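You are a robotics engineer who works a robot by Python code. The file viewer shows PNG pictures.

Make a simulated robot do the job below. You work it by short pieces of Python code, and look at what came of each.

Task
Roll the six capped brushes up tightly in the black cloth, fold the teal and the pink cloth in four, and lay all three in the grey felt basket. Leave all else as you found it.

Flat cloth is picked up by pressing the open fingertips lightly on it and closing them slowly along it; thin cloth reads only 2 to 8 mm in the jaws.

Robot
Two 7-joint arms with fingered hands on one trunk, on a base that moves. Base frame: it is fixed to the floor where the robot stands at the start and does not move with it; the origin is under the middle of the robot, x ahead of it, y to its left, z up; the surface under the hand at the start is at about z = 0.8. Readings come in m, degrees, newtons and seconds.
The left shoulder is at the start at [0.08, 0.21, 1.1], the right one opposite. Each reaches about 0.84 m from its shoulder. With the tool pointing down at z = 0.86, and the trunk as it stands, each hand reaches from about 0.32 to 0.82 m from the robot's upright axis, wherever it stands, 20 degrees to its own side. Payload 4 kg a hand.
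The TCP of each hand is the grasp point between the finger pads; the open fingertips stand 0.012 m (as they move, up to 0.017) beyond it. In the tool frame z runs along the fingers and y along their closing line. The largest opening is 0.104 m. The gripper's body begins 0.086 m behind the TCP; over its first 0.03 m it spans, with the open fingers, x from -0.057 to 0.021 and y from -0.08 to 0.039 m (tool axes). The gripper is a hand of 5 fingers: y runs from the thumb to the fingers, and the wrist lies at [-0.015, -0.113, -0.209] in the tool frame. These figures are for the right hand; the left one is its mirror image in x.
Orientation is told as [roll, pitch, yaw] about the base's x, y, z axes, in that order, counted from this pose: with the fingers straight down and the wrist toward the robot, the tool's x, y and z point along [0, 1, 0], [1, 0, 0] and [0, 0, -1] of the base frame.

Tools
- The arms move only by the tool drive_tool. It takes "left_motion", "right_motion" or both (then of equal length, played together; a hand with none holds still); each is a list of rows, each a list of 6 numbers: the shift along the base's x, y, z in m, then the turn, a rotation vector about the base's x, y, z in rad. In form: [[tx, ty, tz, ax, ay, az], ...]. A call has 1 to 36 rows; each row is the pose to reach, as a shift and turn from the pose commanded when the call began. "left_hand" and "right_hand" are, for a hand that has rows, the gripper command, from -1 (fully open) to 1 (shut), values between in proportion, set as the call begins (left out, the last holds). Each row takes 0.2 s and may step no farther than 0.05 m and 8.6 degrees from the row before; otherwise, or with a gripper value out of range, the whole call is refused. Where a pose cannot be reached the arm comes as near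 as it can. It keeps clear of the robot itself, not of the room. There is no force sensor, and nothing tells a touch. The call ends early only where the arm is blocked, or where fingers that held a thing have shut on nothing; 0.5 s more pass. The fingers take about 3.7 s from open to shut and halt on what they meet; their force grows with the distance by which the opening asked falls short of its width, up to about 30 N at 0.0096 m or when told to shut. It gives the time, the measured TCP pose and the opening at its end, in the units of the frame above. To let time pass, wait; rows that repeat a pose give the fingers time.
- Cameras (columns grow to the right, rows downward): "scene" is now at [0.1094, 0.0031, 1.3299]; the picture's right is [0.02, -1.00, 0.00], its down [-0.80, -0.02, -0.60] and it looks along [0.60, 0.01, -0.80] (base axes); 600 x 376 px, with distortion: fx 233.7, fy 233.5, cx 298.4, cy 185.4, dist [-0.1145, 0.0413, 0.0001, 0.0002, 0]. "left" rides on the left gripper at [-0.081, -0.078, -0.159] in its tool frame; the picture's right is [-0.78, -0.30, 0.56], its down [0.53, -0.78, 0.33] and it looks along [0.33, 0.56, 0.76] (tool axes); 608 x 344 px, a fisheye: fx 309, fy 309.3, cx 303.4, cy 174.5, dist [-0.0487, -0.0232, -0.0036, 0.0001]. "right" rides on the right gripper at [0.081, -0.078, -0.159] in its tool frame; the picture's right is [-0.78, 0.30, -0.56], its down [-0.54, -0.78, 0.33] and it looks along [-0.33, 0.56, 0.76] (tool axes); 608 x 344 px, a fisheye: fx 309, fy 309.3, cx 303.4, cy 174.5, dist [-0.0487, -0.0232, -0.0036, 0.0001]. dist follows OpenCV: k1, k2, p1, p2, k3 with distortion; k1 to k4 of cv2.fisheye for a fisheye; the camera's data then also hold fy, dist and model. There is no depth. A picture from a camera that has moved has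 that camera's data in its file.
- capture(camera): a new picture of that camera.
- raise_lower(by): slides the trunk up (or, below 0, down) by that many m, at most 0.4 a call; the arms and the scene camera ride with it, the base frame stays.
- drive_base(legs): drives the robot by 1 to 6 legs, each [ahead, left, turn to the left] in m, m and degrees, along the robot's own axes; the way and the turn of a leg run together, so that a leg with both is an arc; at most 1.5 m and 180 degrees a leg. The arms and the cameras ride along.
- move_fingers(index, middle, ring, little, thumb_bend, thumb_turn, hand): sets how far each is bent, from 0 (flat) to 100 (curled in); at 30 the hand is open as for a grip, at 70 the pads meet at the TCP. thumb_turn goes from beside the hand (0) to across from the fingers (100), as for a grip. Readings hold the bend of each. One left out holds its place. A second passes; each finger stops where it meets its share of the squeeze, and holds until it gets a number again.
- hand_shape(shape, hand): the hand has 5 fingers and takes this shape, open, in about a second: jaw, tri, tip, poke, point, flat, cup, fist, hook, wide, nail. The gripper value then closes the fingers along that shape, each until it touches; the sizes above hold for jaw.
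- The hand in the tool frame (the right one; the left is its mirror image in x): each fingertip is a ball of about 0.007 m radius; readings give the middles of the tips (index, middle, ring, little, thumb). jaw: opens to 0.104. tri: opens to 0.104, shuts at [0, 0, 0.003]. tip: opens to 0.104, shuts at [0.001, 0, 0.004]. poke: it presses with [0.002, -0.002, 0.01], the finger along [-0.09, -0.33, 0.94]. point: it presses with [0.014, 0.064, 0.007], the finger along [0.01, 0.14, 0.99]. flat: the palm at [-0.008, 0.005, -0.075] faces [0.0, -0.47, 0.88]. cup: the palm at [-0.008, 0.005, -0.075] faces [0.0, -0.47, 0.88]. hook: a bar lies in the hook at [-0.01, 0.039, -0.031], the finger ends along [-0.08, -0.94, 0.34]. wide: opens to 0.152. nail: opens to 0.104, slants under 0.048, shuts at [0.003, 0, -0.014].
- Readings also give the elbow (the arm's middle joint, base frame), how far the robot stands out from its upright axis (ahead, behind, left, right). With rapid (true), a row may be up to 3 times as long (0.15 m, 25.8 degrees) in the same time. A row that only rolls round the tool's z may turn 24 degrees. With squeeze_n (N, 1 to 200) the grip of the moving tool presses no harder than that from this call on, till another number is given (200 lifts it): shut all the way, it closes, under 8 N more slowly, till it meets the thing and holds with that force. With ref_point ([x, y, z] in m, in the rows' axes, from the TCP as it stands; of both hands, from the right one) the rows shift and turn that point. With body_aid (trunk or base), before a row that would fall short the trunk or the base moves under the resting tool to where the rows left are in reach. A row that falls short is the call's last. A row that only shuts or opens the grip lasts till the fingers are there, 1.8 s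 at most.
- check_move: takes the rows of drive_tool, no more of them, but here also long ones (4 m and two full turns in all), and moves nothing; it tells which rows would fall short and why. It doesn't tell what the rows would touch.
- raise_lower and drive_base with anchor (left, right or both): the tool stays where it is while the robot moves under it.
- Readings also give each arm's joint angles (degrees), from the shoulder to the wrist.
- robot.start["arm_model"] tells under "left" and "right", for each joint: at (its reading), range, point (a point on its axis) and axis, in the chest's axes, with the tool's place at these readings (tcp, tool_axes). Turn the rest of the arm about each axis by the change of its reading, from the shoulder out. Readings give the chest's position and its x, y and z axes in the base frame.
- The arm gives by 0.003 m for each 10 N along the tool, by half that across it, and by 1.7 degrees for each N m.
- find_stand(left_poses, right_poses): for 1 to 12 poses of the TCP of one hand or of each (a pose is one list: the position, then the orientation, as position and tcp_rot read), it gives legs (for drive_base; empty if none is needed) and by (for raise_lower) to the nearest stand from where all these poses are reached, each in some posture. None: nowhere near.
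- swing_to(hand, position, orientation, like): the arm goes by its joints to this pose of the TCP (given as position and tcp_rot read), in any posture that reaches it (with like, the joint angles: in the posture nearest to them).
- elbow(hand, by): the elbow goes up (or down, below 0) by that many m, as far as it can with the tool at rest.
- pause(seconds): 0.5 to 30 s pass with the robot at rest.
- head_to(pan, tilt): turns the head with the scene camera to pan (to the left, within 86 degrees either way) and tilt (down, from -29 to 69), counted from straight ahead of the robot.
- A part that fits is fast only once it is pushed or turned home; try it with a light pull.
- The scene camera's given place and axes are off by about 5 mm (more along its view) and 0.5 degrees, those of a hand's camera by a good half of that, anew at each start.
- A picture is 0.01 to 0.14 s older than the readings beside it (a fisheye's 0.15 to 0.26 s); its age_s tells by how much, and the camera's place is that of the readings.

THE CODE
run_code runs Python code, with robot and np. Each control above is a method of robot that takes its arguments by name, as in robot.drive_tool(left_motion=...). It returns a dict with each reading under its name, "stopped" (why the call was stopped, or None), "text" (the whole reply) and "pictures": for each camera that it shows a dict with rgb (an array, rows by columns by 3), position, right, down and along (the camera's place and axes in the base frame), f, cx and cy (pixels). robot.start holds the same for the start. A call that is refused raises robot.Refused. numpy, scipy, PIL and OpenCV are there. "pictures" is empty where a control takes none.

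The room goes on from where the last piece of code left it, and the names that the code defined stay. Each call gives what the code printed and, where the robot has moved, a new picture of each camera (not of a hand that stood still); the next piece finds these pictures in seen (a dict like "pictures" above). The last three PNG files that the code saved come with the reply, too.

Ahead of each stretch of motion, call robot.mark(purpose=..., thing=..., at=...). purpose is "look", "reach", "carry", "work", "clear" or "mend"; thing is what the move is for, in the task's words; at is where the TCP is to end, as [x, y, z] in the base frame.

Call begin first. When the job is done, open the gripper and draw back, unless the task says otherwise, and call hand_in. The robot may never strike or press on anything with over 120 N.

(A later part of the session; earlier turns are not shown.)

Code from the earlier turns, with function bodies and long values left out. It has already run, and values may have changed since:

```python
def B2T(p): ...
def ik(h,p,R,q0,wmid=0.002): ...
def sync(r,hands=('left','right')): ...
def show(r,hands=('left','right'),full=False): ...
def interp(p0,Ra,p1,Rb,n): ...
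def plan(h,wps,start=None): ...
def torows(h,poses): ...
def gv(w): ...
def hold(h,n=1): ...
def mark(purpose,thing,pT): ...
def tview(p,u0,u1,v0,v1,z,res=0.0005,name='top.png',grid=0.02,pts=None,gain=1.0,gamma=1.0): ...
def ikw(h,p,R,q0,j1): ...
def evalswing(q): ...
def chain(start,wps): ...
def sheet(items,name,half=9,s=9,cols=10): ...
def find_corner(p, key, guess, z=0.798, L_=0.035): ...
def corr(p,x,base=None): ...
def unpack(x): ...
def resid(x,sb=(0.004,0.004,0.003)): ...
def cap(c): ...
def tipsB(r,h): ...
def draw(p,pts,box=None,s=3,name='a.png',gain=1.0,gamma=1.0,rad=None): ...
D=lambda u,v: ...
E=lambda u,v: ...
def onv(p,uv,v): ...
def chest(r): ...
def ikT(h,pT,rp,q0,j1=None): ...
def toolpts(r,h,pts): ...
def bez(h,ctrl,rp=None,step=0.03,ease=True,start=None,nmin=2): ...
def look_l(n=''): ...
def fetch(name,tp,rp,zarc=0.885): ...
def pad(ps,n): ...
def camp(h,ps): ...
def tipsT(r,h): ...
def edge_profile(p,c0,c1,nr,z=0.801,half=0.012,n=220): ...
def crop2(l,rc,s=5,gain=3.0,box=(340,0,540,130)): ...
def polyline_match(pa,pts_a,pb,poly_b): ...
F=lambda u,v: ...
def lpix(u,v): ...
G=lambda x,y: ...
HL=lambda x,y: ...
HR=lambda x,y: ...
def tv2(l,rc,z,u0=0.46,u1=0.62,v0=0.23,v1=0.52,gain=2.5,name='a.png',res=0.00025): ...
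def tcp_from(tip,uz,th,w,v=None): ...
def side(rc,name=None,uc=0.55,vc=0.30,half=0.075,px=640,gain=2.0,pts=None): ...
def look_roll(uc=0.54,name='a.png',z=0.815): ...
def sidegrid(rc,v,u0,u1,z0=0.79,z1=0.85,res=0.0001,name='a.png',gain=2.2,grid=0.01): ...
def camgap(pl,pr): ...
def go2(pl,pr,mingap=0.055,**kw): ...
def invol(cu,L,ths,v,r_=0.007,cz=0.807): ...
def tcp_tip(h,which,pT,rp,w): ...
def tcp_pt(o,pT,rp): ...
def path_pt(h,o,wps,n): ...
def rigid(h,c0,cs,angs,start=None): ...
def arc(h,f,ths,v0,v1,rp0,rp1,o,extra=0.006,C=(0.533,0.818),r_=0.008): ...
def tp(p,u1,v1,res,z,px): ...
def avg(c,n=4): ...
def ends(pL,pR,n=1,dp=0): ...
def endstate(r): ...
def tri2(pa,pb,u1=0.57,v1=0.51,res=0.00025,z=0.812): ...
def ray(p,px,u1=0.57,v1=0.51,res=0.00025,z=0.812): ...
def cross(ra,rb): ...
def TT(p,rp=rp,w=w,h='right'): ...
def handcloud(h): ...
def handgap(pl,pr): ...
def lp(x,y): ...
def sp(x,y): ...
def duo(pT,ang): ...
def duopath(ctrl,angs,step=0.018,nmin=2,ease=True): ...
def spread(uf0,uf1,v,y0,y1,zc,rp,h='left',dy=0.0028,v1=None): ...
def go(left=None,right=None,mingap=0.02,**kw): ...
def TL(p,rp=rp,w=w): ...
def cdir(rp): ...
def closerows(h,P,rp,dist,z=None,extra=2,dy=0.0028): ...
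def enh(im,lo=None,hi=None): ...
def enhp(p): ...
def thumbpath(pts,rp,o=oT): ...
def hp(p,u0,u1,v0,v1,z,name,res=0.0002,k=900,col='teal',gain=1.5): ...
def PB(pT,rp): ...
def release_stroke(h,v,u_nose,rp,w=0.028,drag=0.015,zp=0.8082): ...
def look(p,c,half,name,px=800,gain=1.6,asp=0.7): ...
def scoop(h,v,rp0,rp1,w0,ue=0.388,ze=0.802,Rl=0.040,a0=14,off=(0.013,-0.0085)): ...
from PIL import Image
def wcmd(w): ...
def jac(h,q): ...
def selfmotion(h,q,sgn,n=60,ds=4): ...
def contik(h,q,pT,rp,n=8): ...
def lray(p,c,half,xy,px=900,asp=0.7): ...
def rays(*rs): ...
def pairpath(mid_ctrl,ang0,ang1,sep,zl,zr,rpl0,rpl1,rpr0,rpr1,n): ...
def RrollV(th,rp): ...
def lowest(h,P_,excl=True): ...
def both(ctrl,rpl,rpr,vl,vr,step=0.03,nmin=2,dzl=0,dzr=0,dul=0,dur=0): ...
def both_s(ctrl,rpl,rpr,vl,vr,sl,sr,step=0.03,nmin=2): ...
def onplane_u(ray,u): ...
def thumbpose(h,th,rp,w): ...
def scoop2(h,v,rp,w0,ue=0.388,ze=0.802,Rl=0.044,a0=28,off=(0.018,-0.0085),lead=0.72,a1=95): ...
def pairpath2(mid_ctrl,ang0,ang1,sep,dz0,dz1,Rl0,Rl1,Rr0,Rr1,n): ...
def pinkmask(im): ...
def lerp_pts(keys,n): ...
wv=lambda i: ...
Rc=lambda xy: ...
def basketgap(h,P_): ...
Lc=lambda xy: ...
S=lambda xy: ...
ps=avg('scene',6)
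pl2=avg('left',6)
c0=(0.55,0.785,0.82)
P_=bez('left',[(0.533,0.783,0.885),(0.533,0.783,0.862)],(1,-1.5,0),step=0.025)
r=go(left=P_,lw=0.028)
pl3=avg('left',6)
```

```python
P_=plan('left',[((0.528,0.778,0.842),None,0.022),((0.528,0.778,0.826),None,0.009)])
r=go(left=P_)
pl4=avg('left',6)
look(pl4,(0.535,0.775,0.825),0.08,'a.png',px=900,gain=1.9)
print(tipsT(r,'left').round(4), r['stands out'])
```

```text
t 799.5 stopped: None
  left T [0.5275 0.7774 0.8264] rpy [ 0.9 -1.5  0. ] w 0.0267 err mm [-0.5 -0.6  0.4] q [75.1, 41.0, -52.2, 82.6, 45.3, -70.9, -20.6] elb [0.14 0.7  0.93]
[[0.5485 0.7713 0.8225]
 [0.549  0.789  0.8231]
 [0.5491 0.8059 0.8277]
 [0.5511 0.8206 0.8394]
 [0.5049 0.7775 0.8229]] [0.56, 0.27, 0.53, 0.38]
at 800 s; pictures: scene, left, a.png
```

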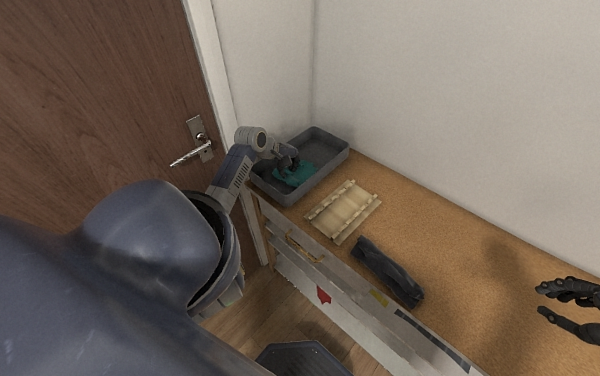

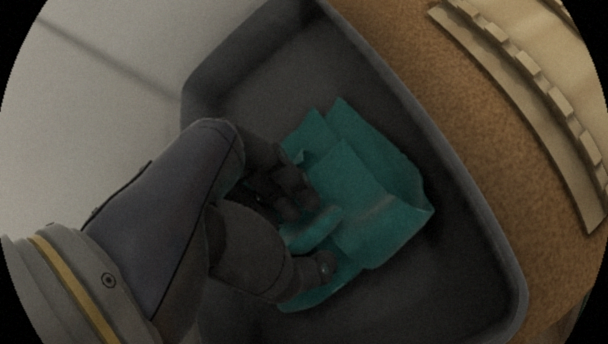

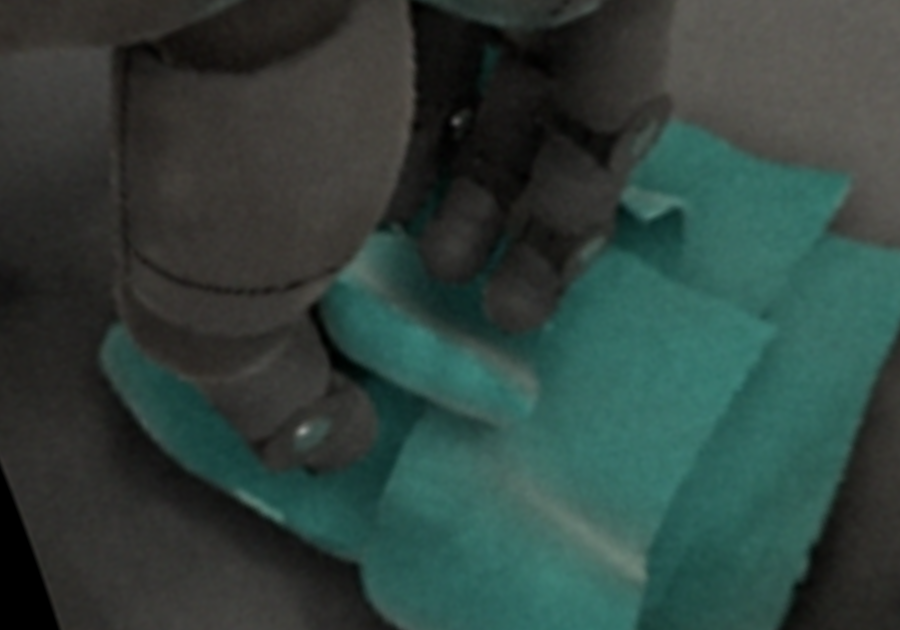

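```python
P_=plan('left',[((0.524,0.778,0.828),(1,0,0),0.01,5)])+[]
P_=P_+[P_[-1]]*2
r=go(left=P_,lw=0.0,squeeze_n=12)
mark('work','teal cloth',(0.598,0.835,0.835))
P_=bez('left',[(0.526,0.780,0.845),(0.533,0.790,0.858)],(0,-4,12),step=0.015)
r=go(left=P_)
pl4=avg('left',6);ps=avg('scene',4)
look(pl4,(0.545,0.785,0.83),0.11,'a.png',px=900,gain=1.9)
look(ps,c0,0.13,'b.png',px=900,gain=1.7)
print(tipsT(r,'left').round(4), r['stands out'])
```

```text
t 801.1 stopped: None
  left T [0.5242 0.778  0.8287] rpy [1. 0. 0.] w 0.0 err mm [ 0.2 -0.   0.7] q [74.8, 42.0, -52.2, 82.5, 45.1, -72.7, -19.8] elb [0.14 0.7  0.93]
t 802.4 stopped: None
  left T [0.532  0.7901 0.859 ] rpy [ 0.  -4.2 11.9] w 0.0 err mm [-1.   0.1  1. ] q [74.2, 41.2, -49.5, 87.3, 37.7, -72.0, -6.6] elb [0.14 0.7  0.93]
[[0.5362 0.7855 0.8552]
 [0.5338 0.8028 0.8543]
 [0.5266 0.8179 0.8585]
 [0.5244 0.8325 0.8705]
 [0.5212 0.7892 0.8549]] [0.55, 0.27, 0.55, 0.38]
at 802 s; pictures: scene, left, a.png, b.png
```

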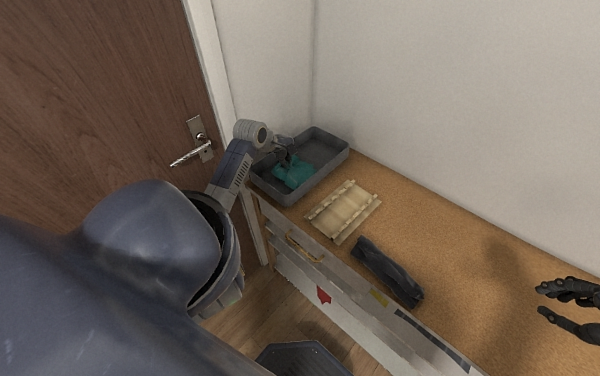

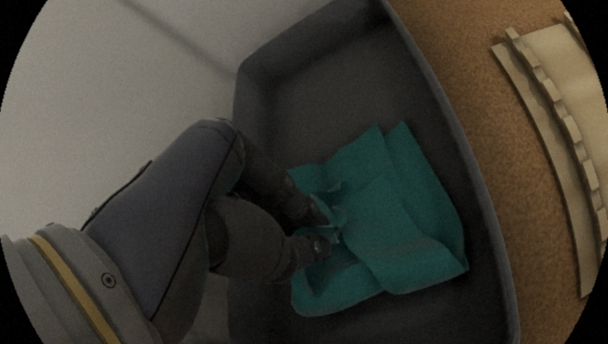

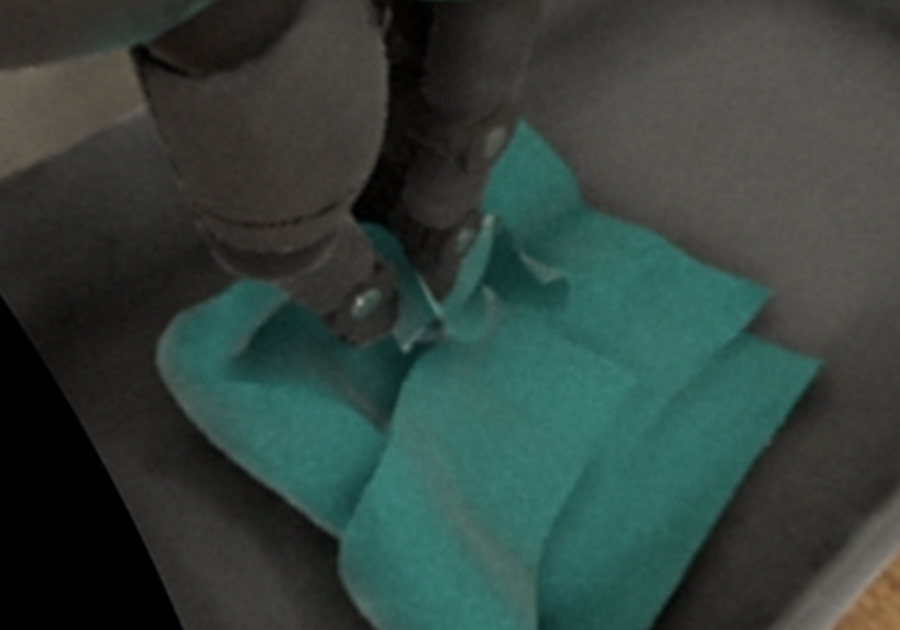

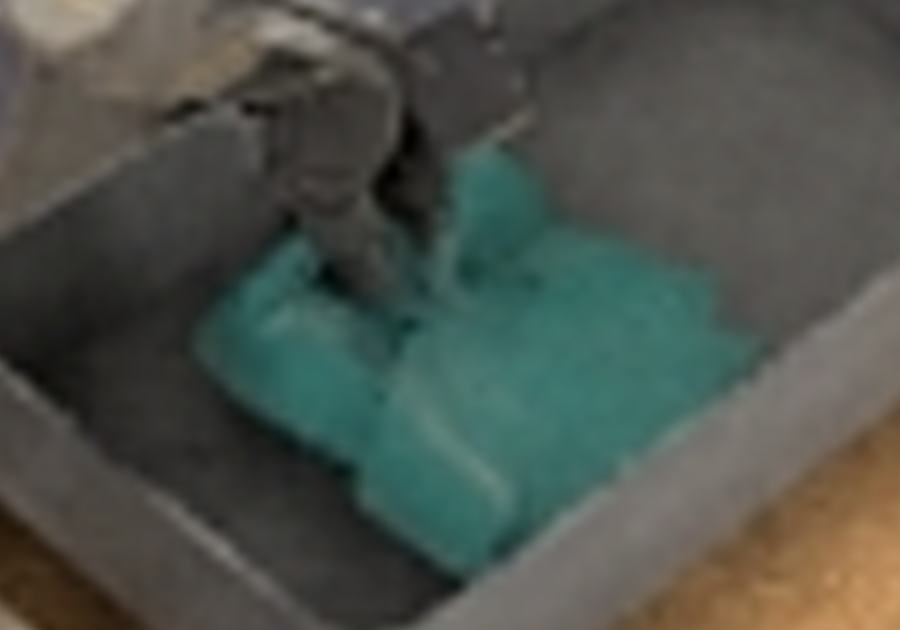

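```python
print(rays(lray(pl4,(0.545,0.785,0.83),0.11,(522,122)),lray(ps,c0,0.13,(490,140))))
for yaw,pit,rol in [(55,-20,0),(60,-25,0),(45,-20,10),(70,-25,0)]:
    P_=bez('left',[(0.545,0.805,0.875),(0.575,0.830,0.868),(0.590,0.833,0.842)],(rol,pit,yaw),step=0.02)
    print(yaw,pit,rol,[g[0] for g in basketgap('left',P_)],basketgap('left',P_)[-1])
    rr=go(left=P_,check=True)
    print(rr['text'][:300] if rr else '')
```

```text
(array([0.591 , 0.8085, 0.8475]), [0.0004, 0.0004])
55 -20 0 [0.023, 0.018, 0.016, 0.014, 0.011, 0.005, 0.0, 0.0] (0.0, 0.822, 0.903)
8 rows every row is in reach
left fingertips at the last pose, as now bent (base frame): [[0.695, 0.754, 0.84], [0.683, 0.766, 0.839], [0.667, 0.773, 0.843], [0.655, 0.781, 0.854], [0.681, 0.748, 0.835]]
every row is in reach
left fingertips at the last pose, as now bent (base frame): [[0.695, 0.754, 0.84], [0.683, 0.766, 0.839], [0.667, 0.773, 0.843], [0.655, 0.781, 0.854], [0.681, 0.748, 0.835]]
60 -25 0 [0.023, 0.02, 0.017, 0.017, 0.015, 0.011, 0.006, 0.0, 0.0] (0.0, 0.819, 0.895)
9 rows every row is in reach
left fingertips at the last pose, as now bent (base frame): [[0.695, 0.754, 0.84], [0.682, 0.766, 0.84], [0.666, 0.771, 0.843], [0.652, 0.777, 0.854], [0.682, 0.748, 0.834]]
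every row is in reach
left fingertips at the last pose, as now bent (base frame): [[0.695, 0.754, 0.84], [0.682, 0.766, 0.84], [0.666, 0.771, 0.843], [0.652, 0.777, 0.854], [0.682, 0.748, 0.834]]
45 -20 10 [0.023, 0.019, 0.018, 0.017, 0.011, 0.005, 0.0] (0.0, 0.822, 0.896)
7 rows every row is in reach
left fingertips at the last pose, as now bent (base frame): [[0.694, 0.753, 0.839], [0.684, 0.767, 0.841], [0.67, 0.775, 0.847], [0.66, 0.783, 0.861], [0.68, 0.75, 0.835]]
every row is in reach
left fingertips at the last pose, as now bent (base frame): [[0.694, 0.753, 0.839], [0.684, 0.767, 0.841], [0.67, 0.775, 0.847], [0.66, 0.783, 0.861], [0.68, 0.75, 0.835]]
70 -25 0 [0.024, 0.02, 0.018, 0.017, 0.017, 0.015, 0.01, 0.005, 0.0, 0.0] (0.0, 0.819, 0.89)
10 rows every row is in reach
left fingertips at the last pose, as now bent (base frame): [[0.695, 0.755, 0.84], [0.68, 0.764, 0.84], [0.663, 0.767, 0.843], [0.648, 0.77, 0.854], [0.683, 0.747, 0.834]]
every row is in reach
left fingertips at the last pose, as now bent (base frame): [[0.695, 0.755, 0.84], [0.68, 0.764, 0.84], [0.663, 0.767, 0.843], [0.648, 0.77, 0.854], [0.683, 0.747, 0.834]]
at 802 s; pictures: scene
```

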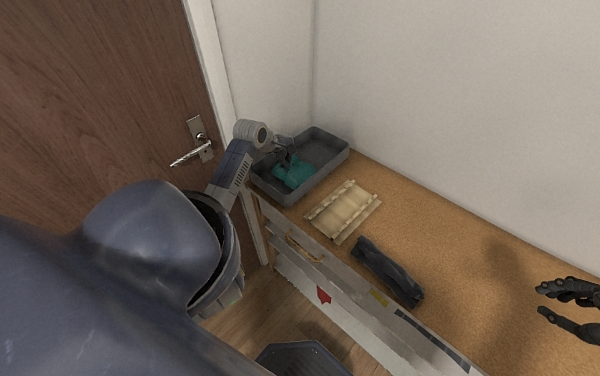

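```python
c4=(0.545,0.785,0.83)
print(rays(lray(pl2,c0,0.13,(430,108)),lray(pl4,c4,0.11,(522,122))))
print(rays(lray(pl2,c0,0.13,(430,108)),lray(ps,c0,0.13,(455,115))))
print('innerL',rays(lray(pl4,c4,0.11,(770,290)),lray(ps,c0,0.13,(716,280))))
print('outerL',rays(lray(pl4,c4,0.11,(822,362)),lray(ps,c0,0.13,(762,340))))
tview(pl4,0.46,0.66,0.68,0.88,0.82,res=0.00025,name='a.png',gain=1.9)
tview(ps,0.46,0.66,0.68,0.88,0.82,res=0.00025,name='b.png',gain=1.7)
```

```text
(array([0.7184, 0.9211, 0.69  ]), [0.001, 0.001])
(array([0.5852, 0.8177, 0.8549]), [0.0001, 0.0001])
innerL (array([0.6145, 0.7387, 0.8224]), [0.0009, 0.0009])
outerL (array([0.6121, 0.718 , 0.8141]), [0.0011, 0.0011])
at 802 s; pictures: a.png, b.png
```

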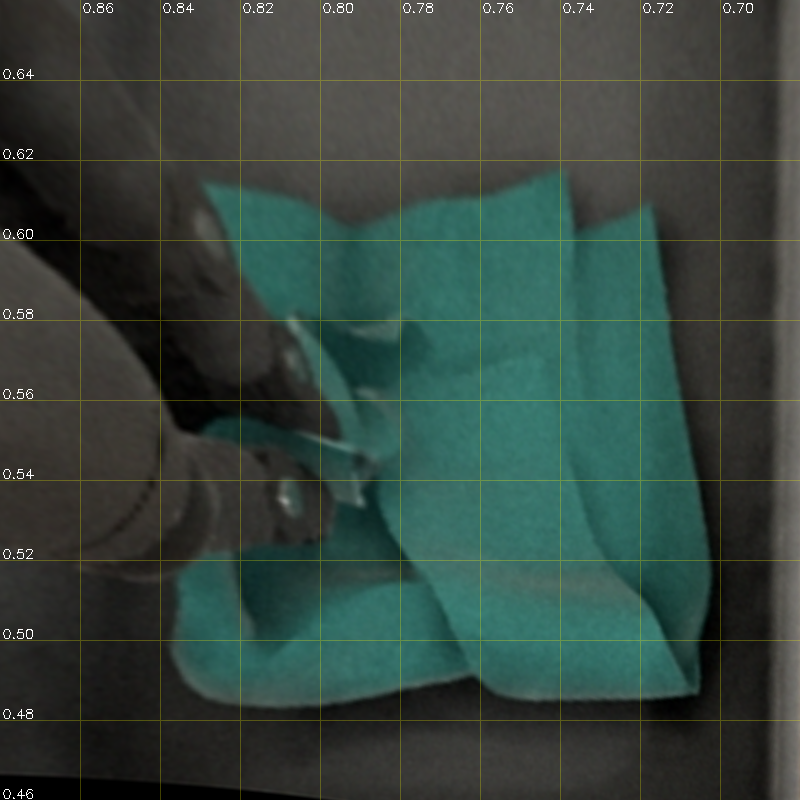

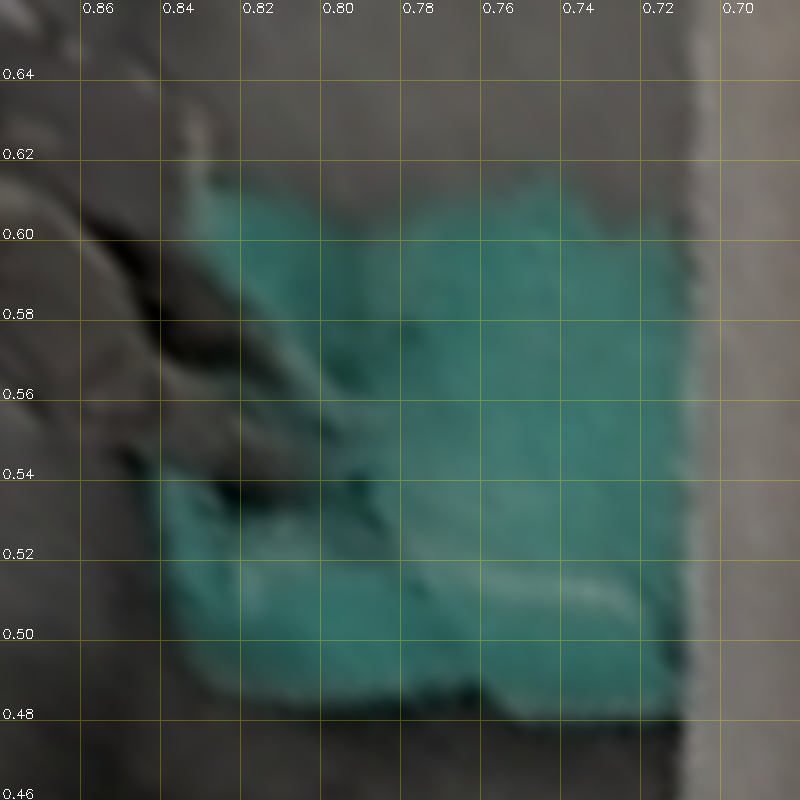

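```python
pl4=avg('left',12)
look(pl4,(0.535,0.785,0.848),0.045,'a.png',px=900,gain=2.3)
```

```text
at 802 s; pictures: a.png
```

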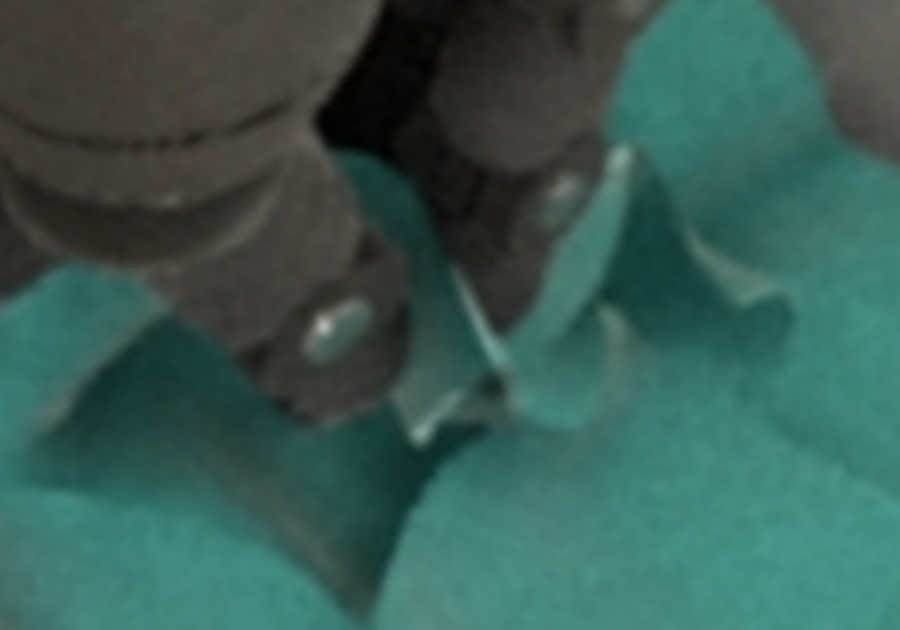

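```python
P_=bez('left',[(0.545,0.805,0.872),(0.570,0.828,0.870),(0.586,0.832,0.850)],(0,-24,58),step=0.02)
r=go(left=P_)
pl5=avg('left',8);ps=avg('scene',4)
look(pl5,(0.56,0.785,0.825),0.12,'a.png',px=900,gain=1.9)
look(ps,c0,0.13,'b.png',px=900,gain=1.7)
print(tipsT(r,'left').round(4), r['stands out'])
```

```text
t 804.6 stopped: None
  left T [0.5854 0.8316 0.85  ] rpy [  0.  -24.1  58.2] w 0.0 err mm [-0.6 -0.4  0. ] q [54.5, 34.1, -46.8, 80.7, -23.7, -65.5, 56.3] elb [0.19 0.65 0.9 ]
[[0.5922 0.8323 0.8475]
 [0.5777 0.8414 0.8478]
 [0.5616 0.847  0.8497]
 [0.5474 0.852  0.8613]
 [0.5791 0.826  0.8427]] [0.58, 0.27, 0.56, 0.38]
at 805 s; pictures: scene, left, a.png, b.png
```

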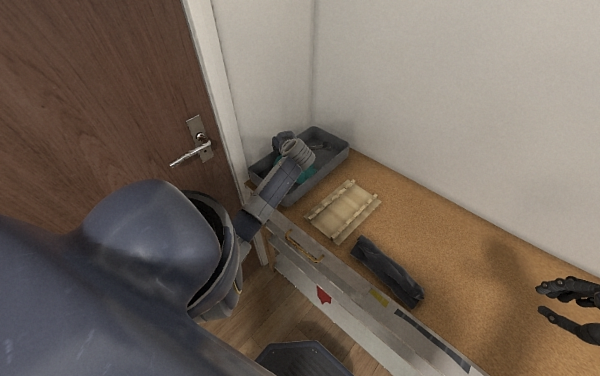

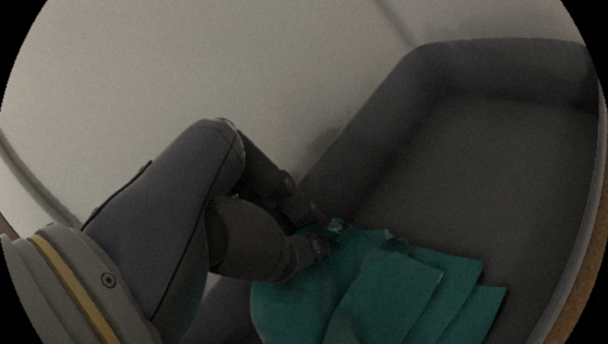

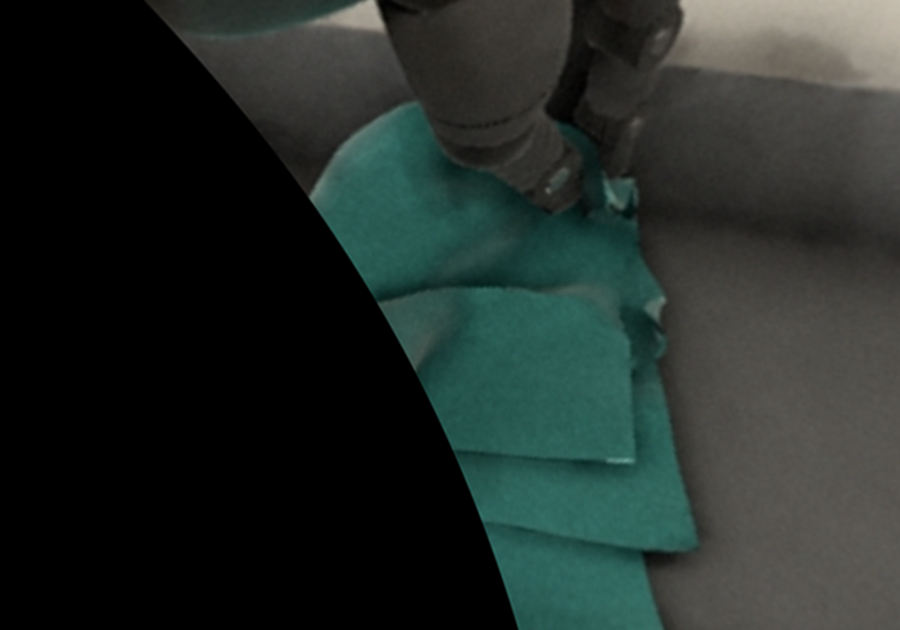

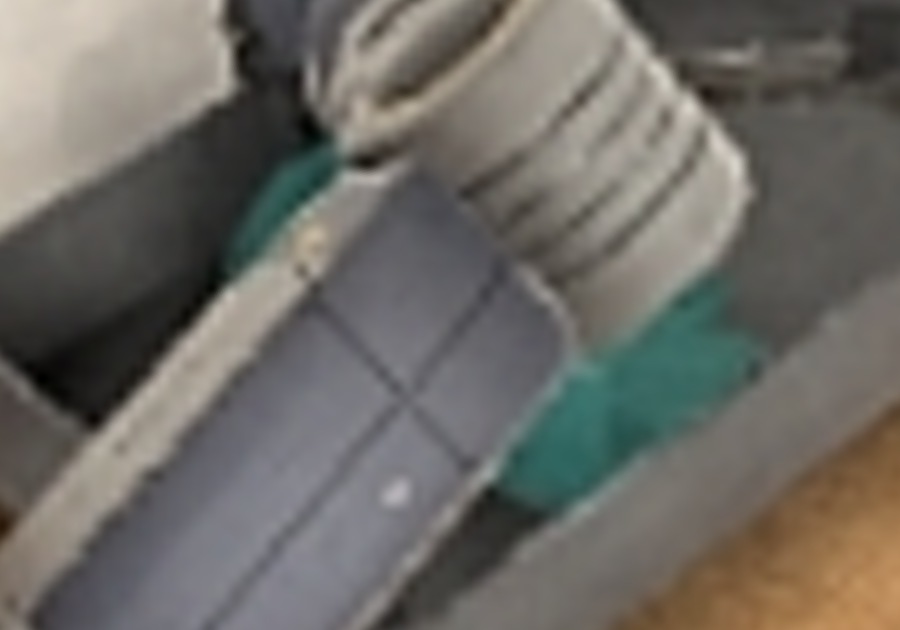

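```python
tview(pl5,0.46,0.66,0.68,0.88,0.822,res=0.00025,name='a.png',gain=1.9)
look(pl5,(0.59,0.815,0.835),0.06,'b.png',px=900,gain=2.2)
print(B2T(pl5['position']))
```

```text
[0.583  0.6758 0.9613]
at 805 s; pictures: a.png, b.png
```

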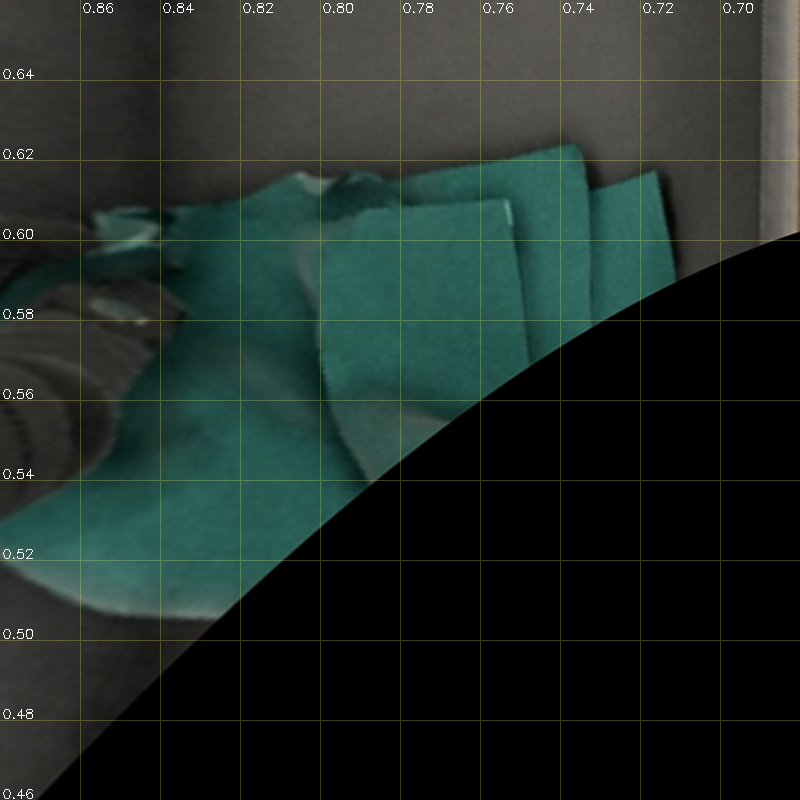

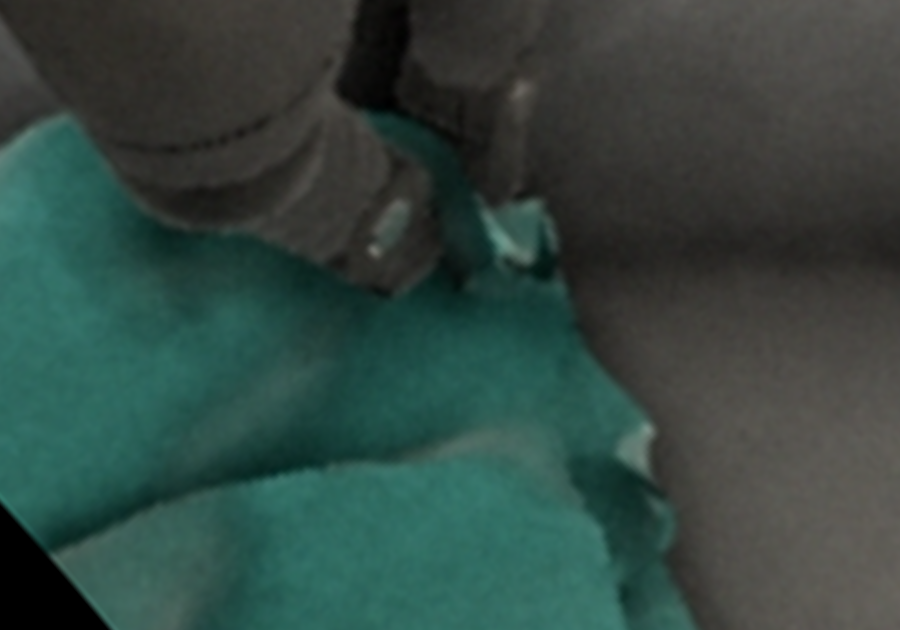

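```python
mark('clear','teal cloth',(0.575,0.775,0.93))
th0=np.array([0.5791,0.826,0.8427])
rows=[]
ws=[0.005,0.010,0.016,0.022,0.026,0.026]
for i,w in enumerate(ws):
    s=(i+1)/len(ws)
    th=th0+np.array([0.012*s,0.012*s,0.010*min(1,2*s)])
    rows.append(thumbpose('left',th,(0,-24-6*s,58),w))
print([B2T(p).round(3) for p,R in rows])
for (p,R),w in zip(rows,ws):
    print(B2T(p+R@np.array([0.028,w/2+0.008,0])).round(3),B2T(p+R@np.array([0.043,w/2+0.009,-0.013])).round(3))
print(basketgap('left',rows))
```

```text
[array([0.585, 0.835, 0.853]), array([0.589, 0.839, 0.858]), array([0.592, 0.843, 0.863]), array([0.595, 0.847, 0.864]), array([0.598, 0.85 , 0.866]), array([0.6  , 0.852, 0.866])]
[0.567 0.858 0.858] [0.552 0.862 0.87 ]
[0.571 0.864 0.863] [0.556 0.867 0.876]
[0.576 0.87  0.87 ] [0.56  0.874 0.882]
[0.58  0.876 0.873] [0.565 0.88  0.885]
[0.584 0.881 0.876] [0.568 0.884 0.888]
[0.586 0.882 0.876] [0.57  0.886 0.888]
[(0.007, 0.831, 0.898), (0.012, 0.835, 0.901), (0.017, 0.839, 0.904), (0.019, 0.84, 0.907), (0.021, 0.841, 0.909), (0.022, 0.84, 0.909)]
at 805 s; pictures: none, as the robot has not moved
```

```python
up=bez('left',[(0.602,0.852,0.895),(0.585,0.81,0.915),(0.58,0.775,0.905)],(0,-18,35),step=0.035,start=rows[-1])
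print(basketgap('left',up))
r=go(left=rows+up,lw=0.026)
pl6=avg('left',8);ps=avg('scene',4)
look(pl6,(0.56,0.785,0.825),0.12,'a.png',px=900,gain=1.9)
tview(pl6,0.46,0.66,0.68,0.88,0.822,res=0.00025,name='b.png',gain=1.9)
look(ps,c0,0.13,'c.png',px=900,gain=1.7)
print(tipsT(r,'left').round(4), r['stands out'])
```

```text
[(0.035, 0.855, 0.909), (0.05, 0.873, 0.899), (0.059, 0.885, 0.88), (0.063, 0.888, 0.861), (0.052, 0.886, 0.848)]
t 807.2 stopped: None
  left T [0.5793 0.7745 0.905 ] rpy [  0.2 -18.1  35.1] w 0.0274 err mm [-0.7 -0.5  0. ] q [63.2, 37.4, -49.6, 95.4, 4.9, -69.0, 28.8] elb [0.17 0.68 0.92]
[[0.5992 0.7812 0.9084]
 [0.5892 0.7953 0.9068]
 [0.5789 0.8087 0.9119]
 [0.571  0.8195 0.9234]
 [0.5632 0.7635 0.896 ]] [0.59, 0.27, 0.53, 0.38]
at 807 s; pictures: scene, left, a.png, b.png, c.png
```

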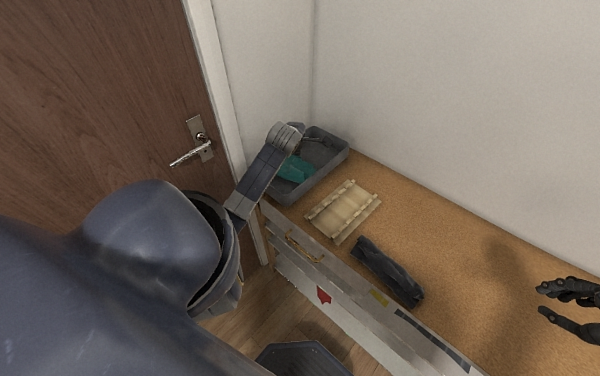

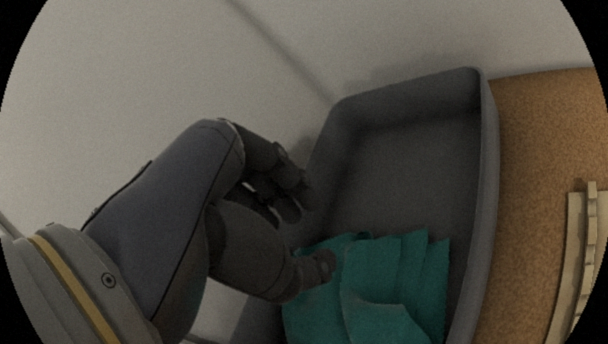

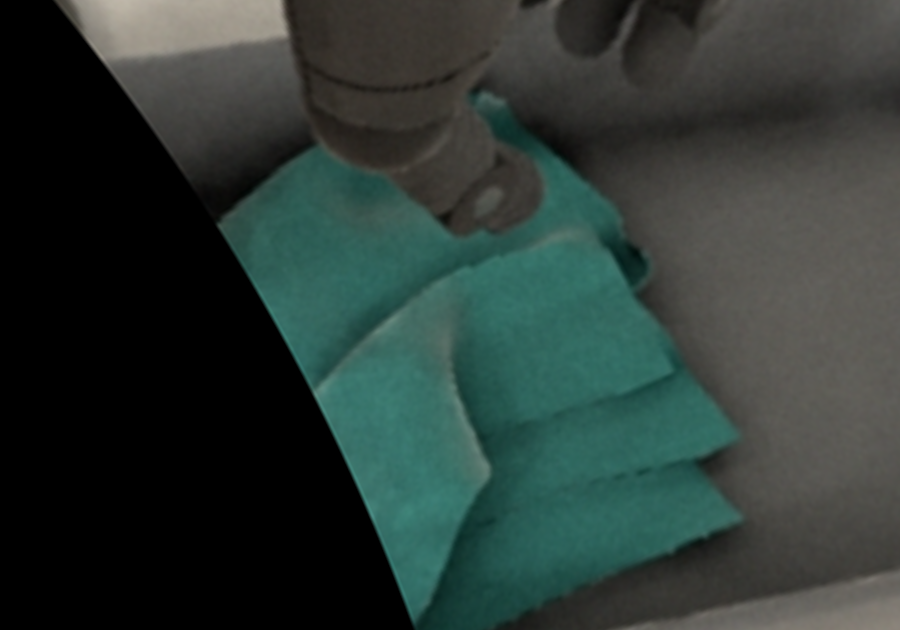

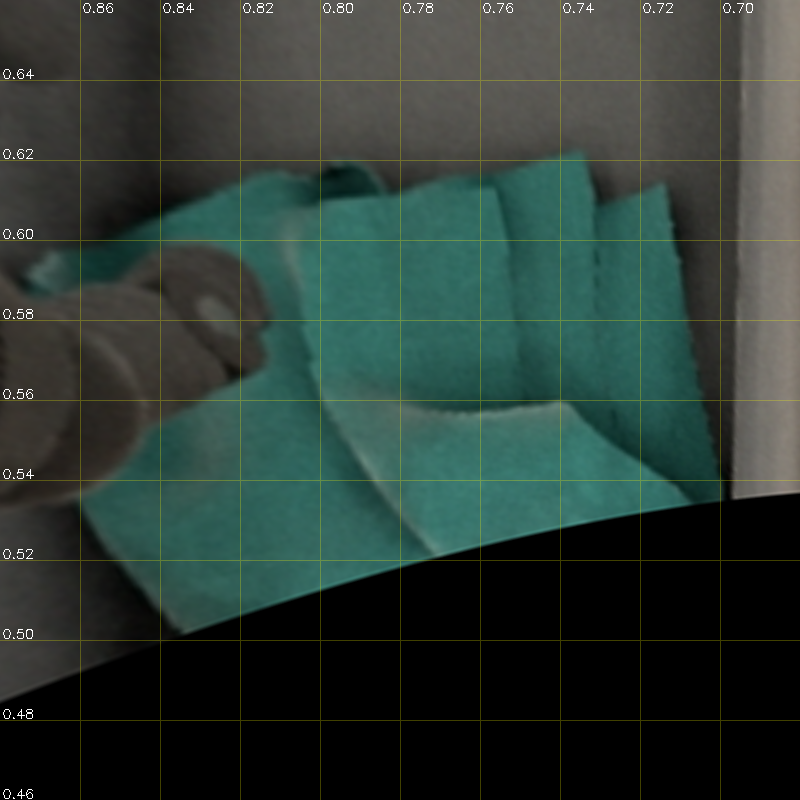

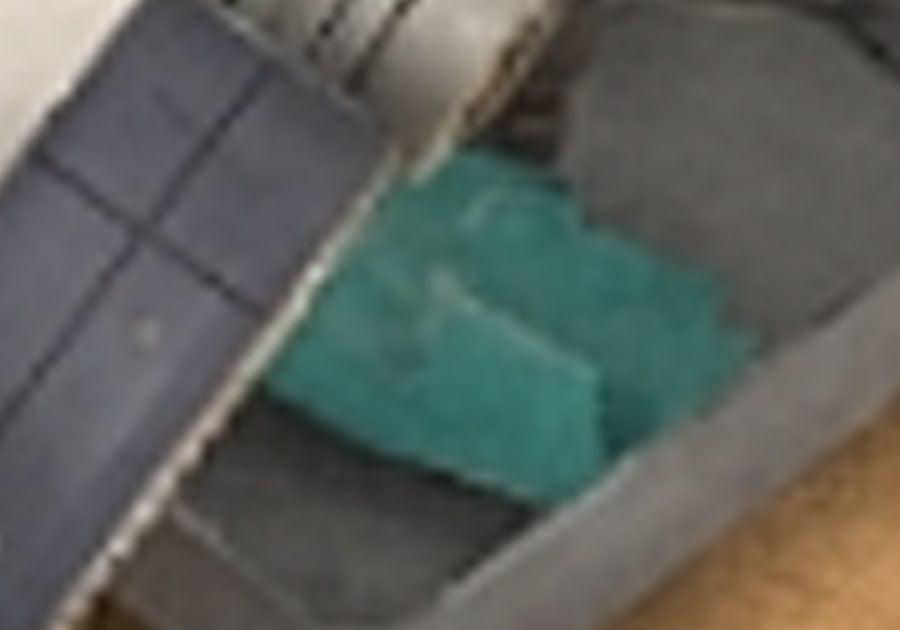

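```python
pl6=avg('left',20)
print(B2T(pl6['position']))
im=look(pl6,(0.605,0.79,0.822),0.04,None,px=900,gain=2.2)
Image.fromarray(np.clip((im.astype(float)-30)*1.6,0,255).astype(np.uint8)).save('a.png')
im=look(pl5,(0.605,0.79,0.822),0.04,None,px=900,gain=2.2)
Image.fromarray(np.clip((im.astype(float)-30)*1.6,0,255).astype(np.uint8)).save('b.png')
im=look(pl3,(0.585,0.765,0.822),0.04,None,px=900,gain=2.2)
Image.fromarray(np.clip((im.astype(float)-30)*1.6,0,255).astype(np.uint8)).save('c.png')
```

```text
[0.5266 0.639  1.0293]
at 807 s; pictures: a.png, b.png, c.png
```

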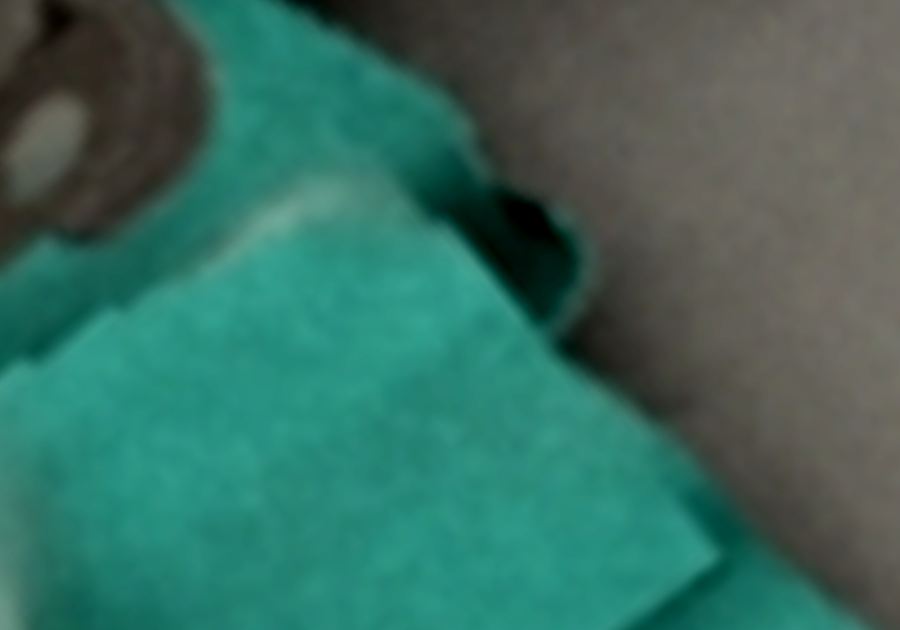

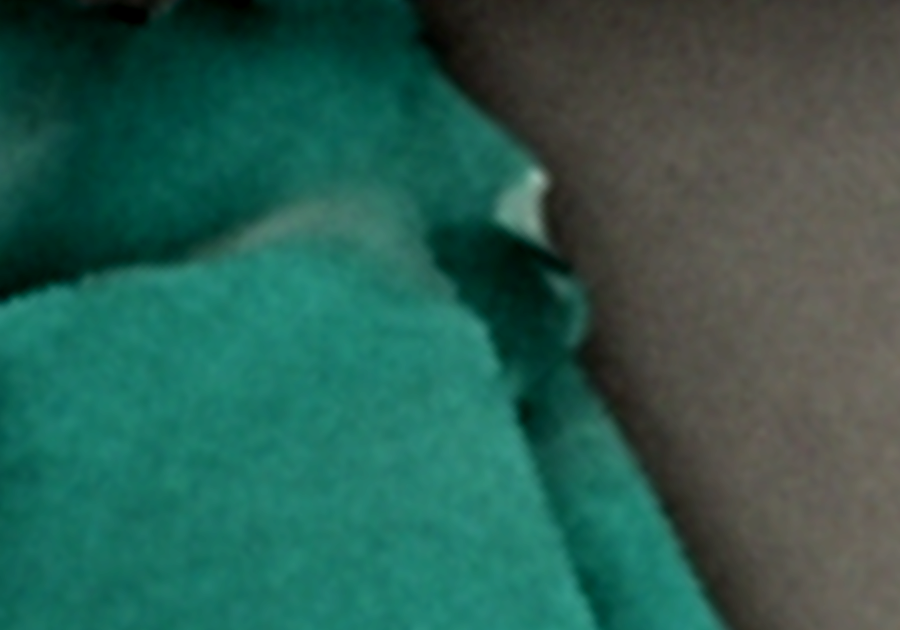

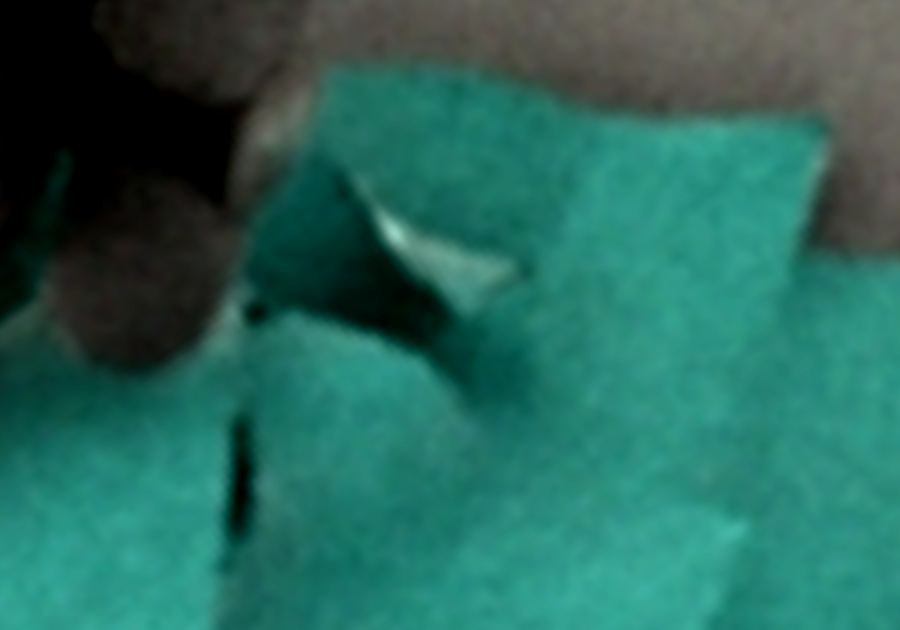

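```python
cc=(0.605,0.79,0.822);c5=(0.56,0.785,0.825)
print('inner tip',rays(lray(pl6,cc,0.04,(588,262)),lray(pl5,cc,0.04,(590,315))))
print('outerU',rays(lray(pl6,c5,0.12,(674,373)),lray(pl5,c5,0.12,(634,462))))
print('innerL',rays(lray(pl6,c5,0.12,(740,436)),lray(pl5,c5,0.12,(697,549))))
print('pleat',rays(lray(pl6,cc,0.04,(370,185)),lray(pl5,cc,0.04,(385,200))))
print('ridge',rays(lray(pl6,c5,0.12,(489,470)),lray(ps,c0,0.13,(597,372))))
print('ridge2',rays(lray(pl6,c5,0.12,(455,285)),lray(ps,c0,0.13,(432,268))))
print('outerL',rays(lray(pl6,c5,0.12,(744,519)),lray(ps,c0,0.13,(760,342))))
print('innerL',rays(lray(pl6,c5,0.12,(740,436)),lray(ps,c0,0.13,(720,280))))
tview(ps,0.46,0.66,0.68,0.88,0.822,res=0.00025,name='b.png',gain=1.7)
```

```text
inner tip (array([0.6168, 0.786 , 0.8255]), [0.001, 0.001])
outerU (array([0.608 , 0.7481, 0.8335]), [0.0011, 0.0011])
innerL (array([0.6268, 0.7394, 0.8123]), [0.0002, 0.0002])
pleat (array([0.6009, 0.797 , 0.8323]), [0.0014, 0.0014])
ridge (array([0.5591, 0.7368, 0.8252]), [0.0011, 0.0011])
ridge2 (array([0.5665, 0.8075, 0.8106]), [0.0017, 0.0017])
outerL (array([0.6227, 0.7242, 0.7995]), [0.0025, 0.0025])
innerL (array([0.6285, 0.7449, 0.8064]), [0.0031, 0.0031])
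at 807 s; pictures: b.png
```

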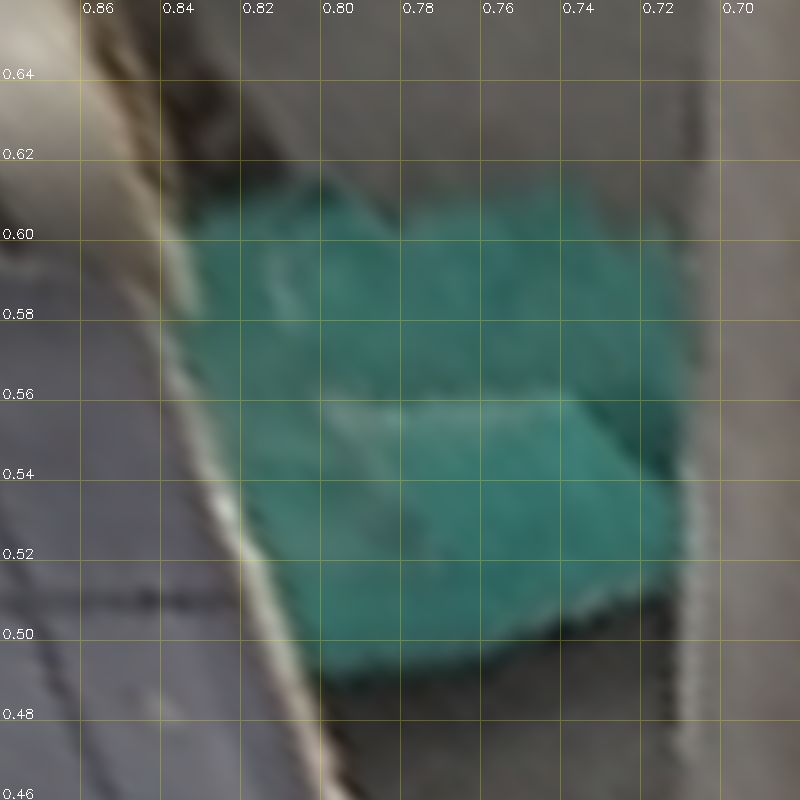

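```python
mark('reach','teal cloth',(0.608,0.790,0.828))
P_=bez('left',[(0.60,0.788,0.885),(0.608,0.790,0.865),(0.608,0.790,0.828)],(1,-1,0),step=0.022)
print(basketgap('left',P_))
r=go(left=P_,lw=0.030)
pl7=avg('left',8)
look(pl7,(0.60,0.78,0.825),0.07,'a.png',px=900,gain=2.1)
print(tipsT(r,'left').round(4), r['stands out'])
```

```text
[(0.053, 0.882, 0.851), (0.052, 0.874, 0.855), (0.039, 0.863, 0.856), (0.03, 0.85, 0.855), (0.029, 0.837, 0.852), (0.03, 0.827, 0.847), (0.032, 0.82, 0.848)]
t 809.1 stopped: None
  left T [0.6075 0.7898 0.8283] rpy [ 0.8 -0.9 -0.1] w 0.0308 err mm [-0.5 -0.2  0.3] q [60.9, 52.9, -50.3, 62.6, 49.6, -63.5, -19.3] elb [0.2  0.73 0.97]
[[0.629  0.7838 0.8241]
 [0.6293 0.8013 0.8247]
 [0.6311 0.8179 0.8287]
 [0.6329 0.8312 0.8413]
 [0.5852 0.7894 0.825 ]] [0.64, 0.27, 0.54, 0.38]
at 809 s; pictures: scene, left, a.png
```

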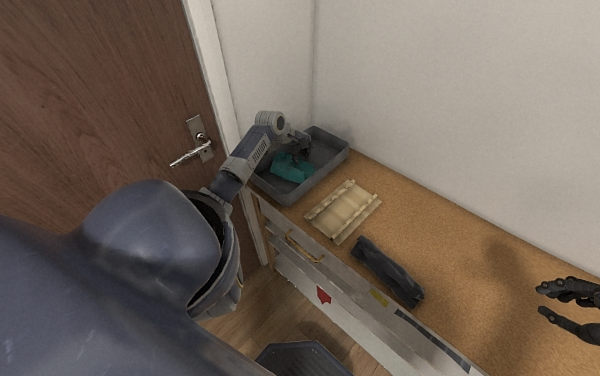

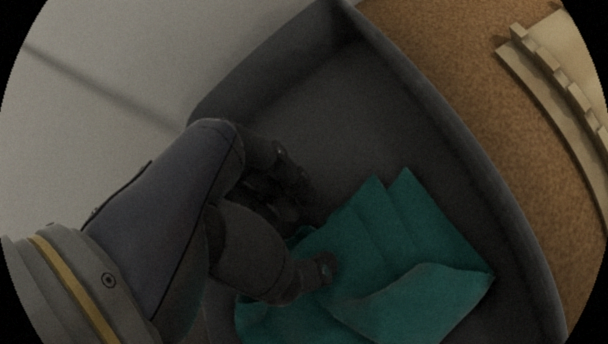

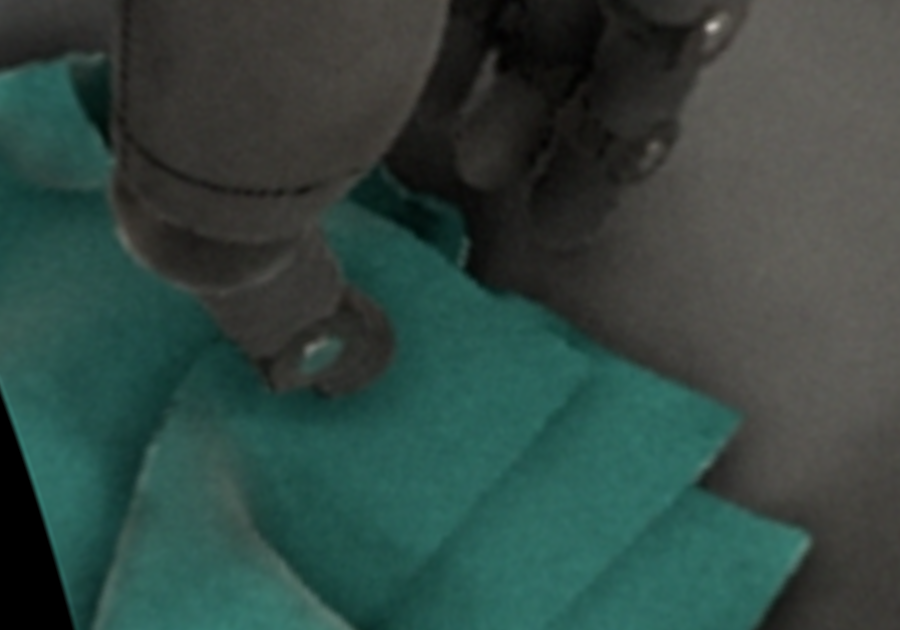

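```python
c7=(0.60,0.78,0.825)
print('inner tip',rays(lray(pl7,c7,0.07,(468,243)),lray(pl5,cc,0.04,(590,315))))
print('outerU',rays(lray(pl7,c7,0.07,(597,360)),lray(pl5,c5,0.12,(634,462))))
print('innerL',rays(lray(pl7,c7,0.07,(743,414)),lray(pl5,c5,0.12,(697,549))))
print('outerL',rays(lray(pl7,c7,0.07,(811,538)),lray(pl6,c5,0.12,(744,519))))
print('ridge',rays(lray(pl7,(0.55,0.76,0.825),0.07,(0,0)),lray(pl6,c5,0.12,(489,470))))
tview(pl7,0.50,0.66,0.70,0.88,0.82,res=0.0002,name='b.png',gain=2.1)
```

```text
inner tip (array([0.6192, 0.7947, 0.8123]), [0.0006, 0.0006])
outerU (array([0.613 , 0.7591, 0.8158]), [0.0026, 0.0026])
innerL (array([0.6269, 0.7399, 0.8109]), [0.0004, 0.0004])
outerL (array([0.621 , 0.7199, 0.8045]), [0.0008, 0.0008])
ridge (array([0.5328, 0.6401, 1.047 ]), [0.012, 0.012])
at 809 s; pictures: b.png
```

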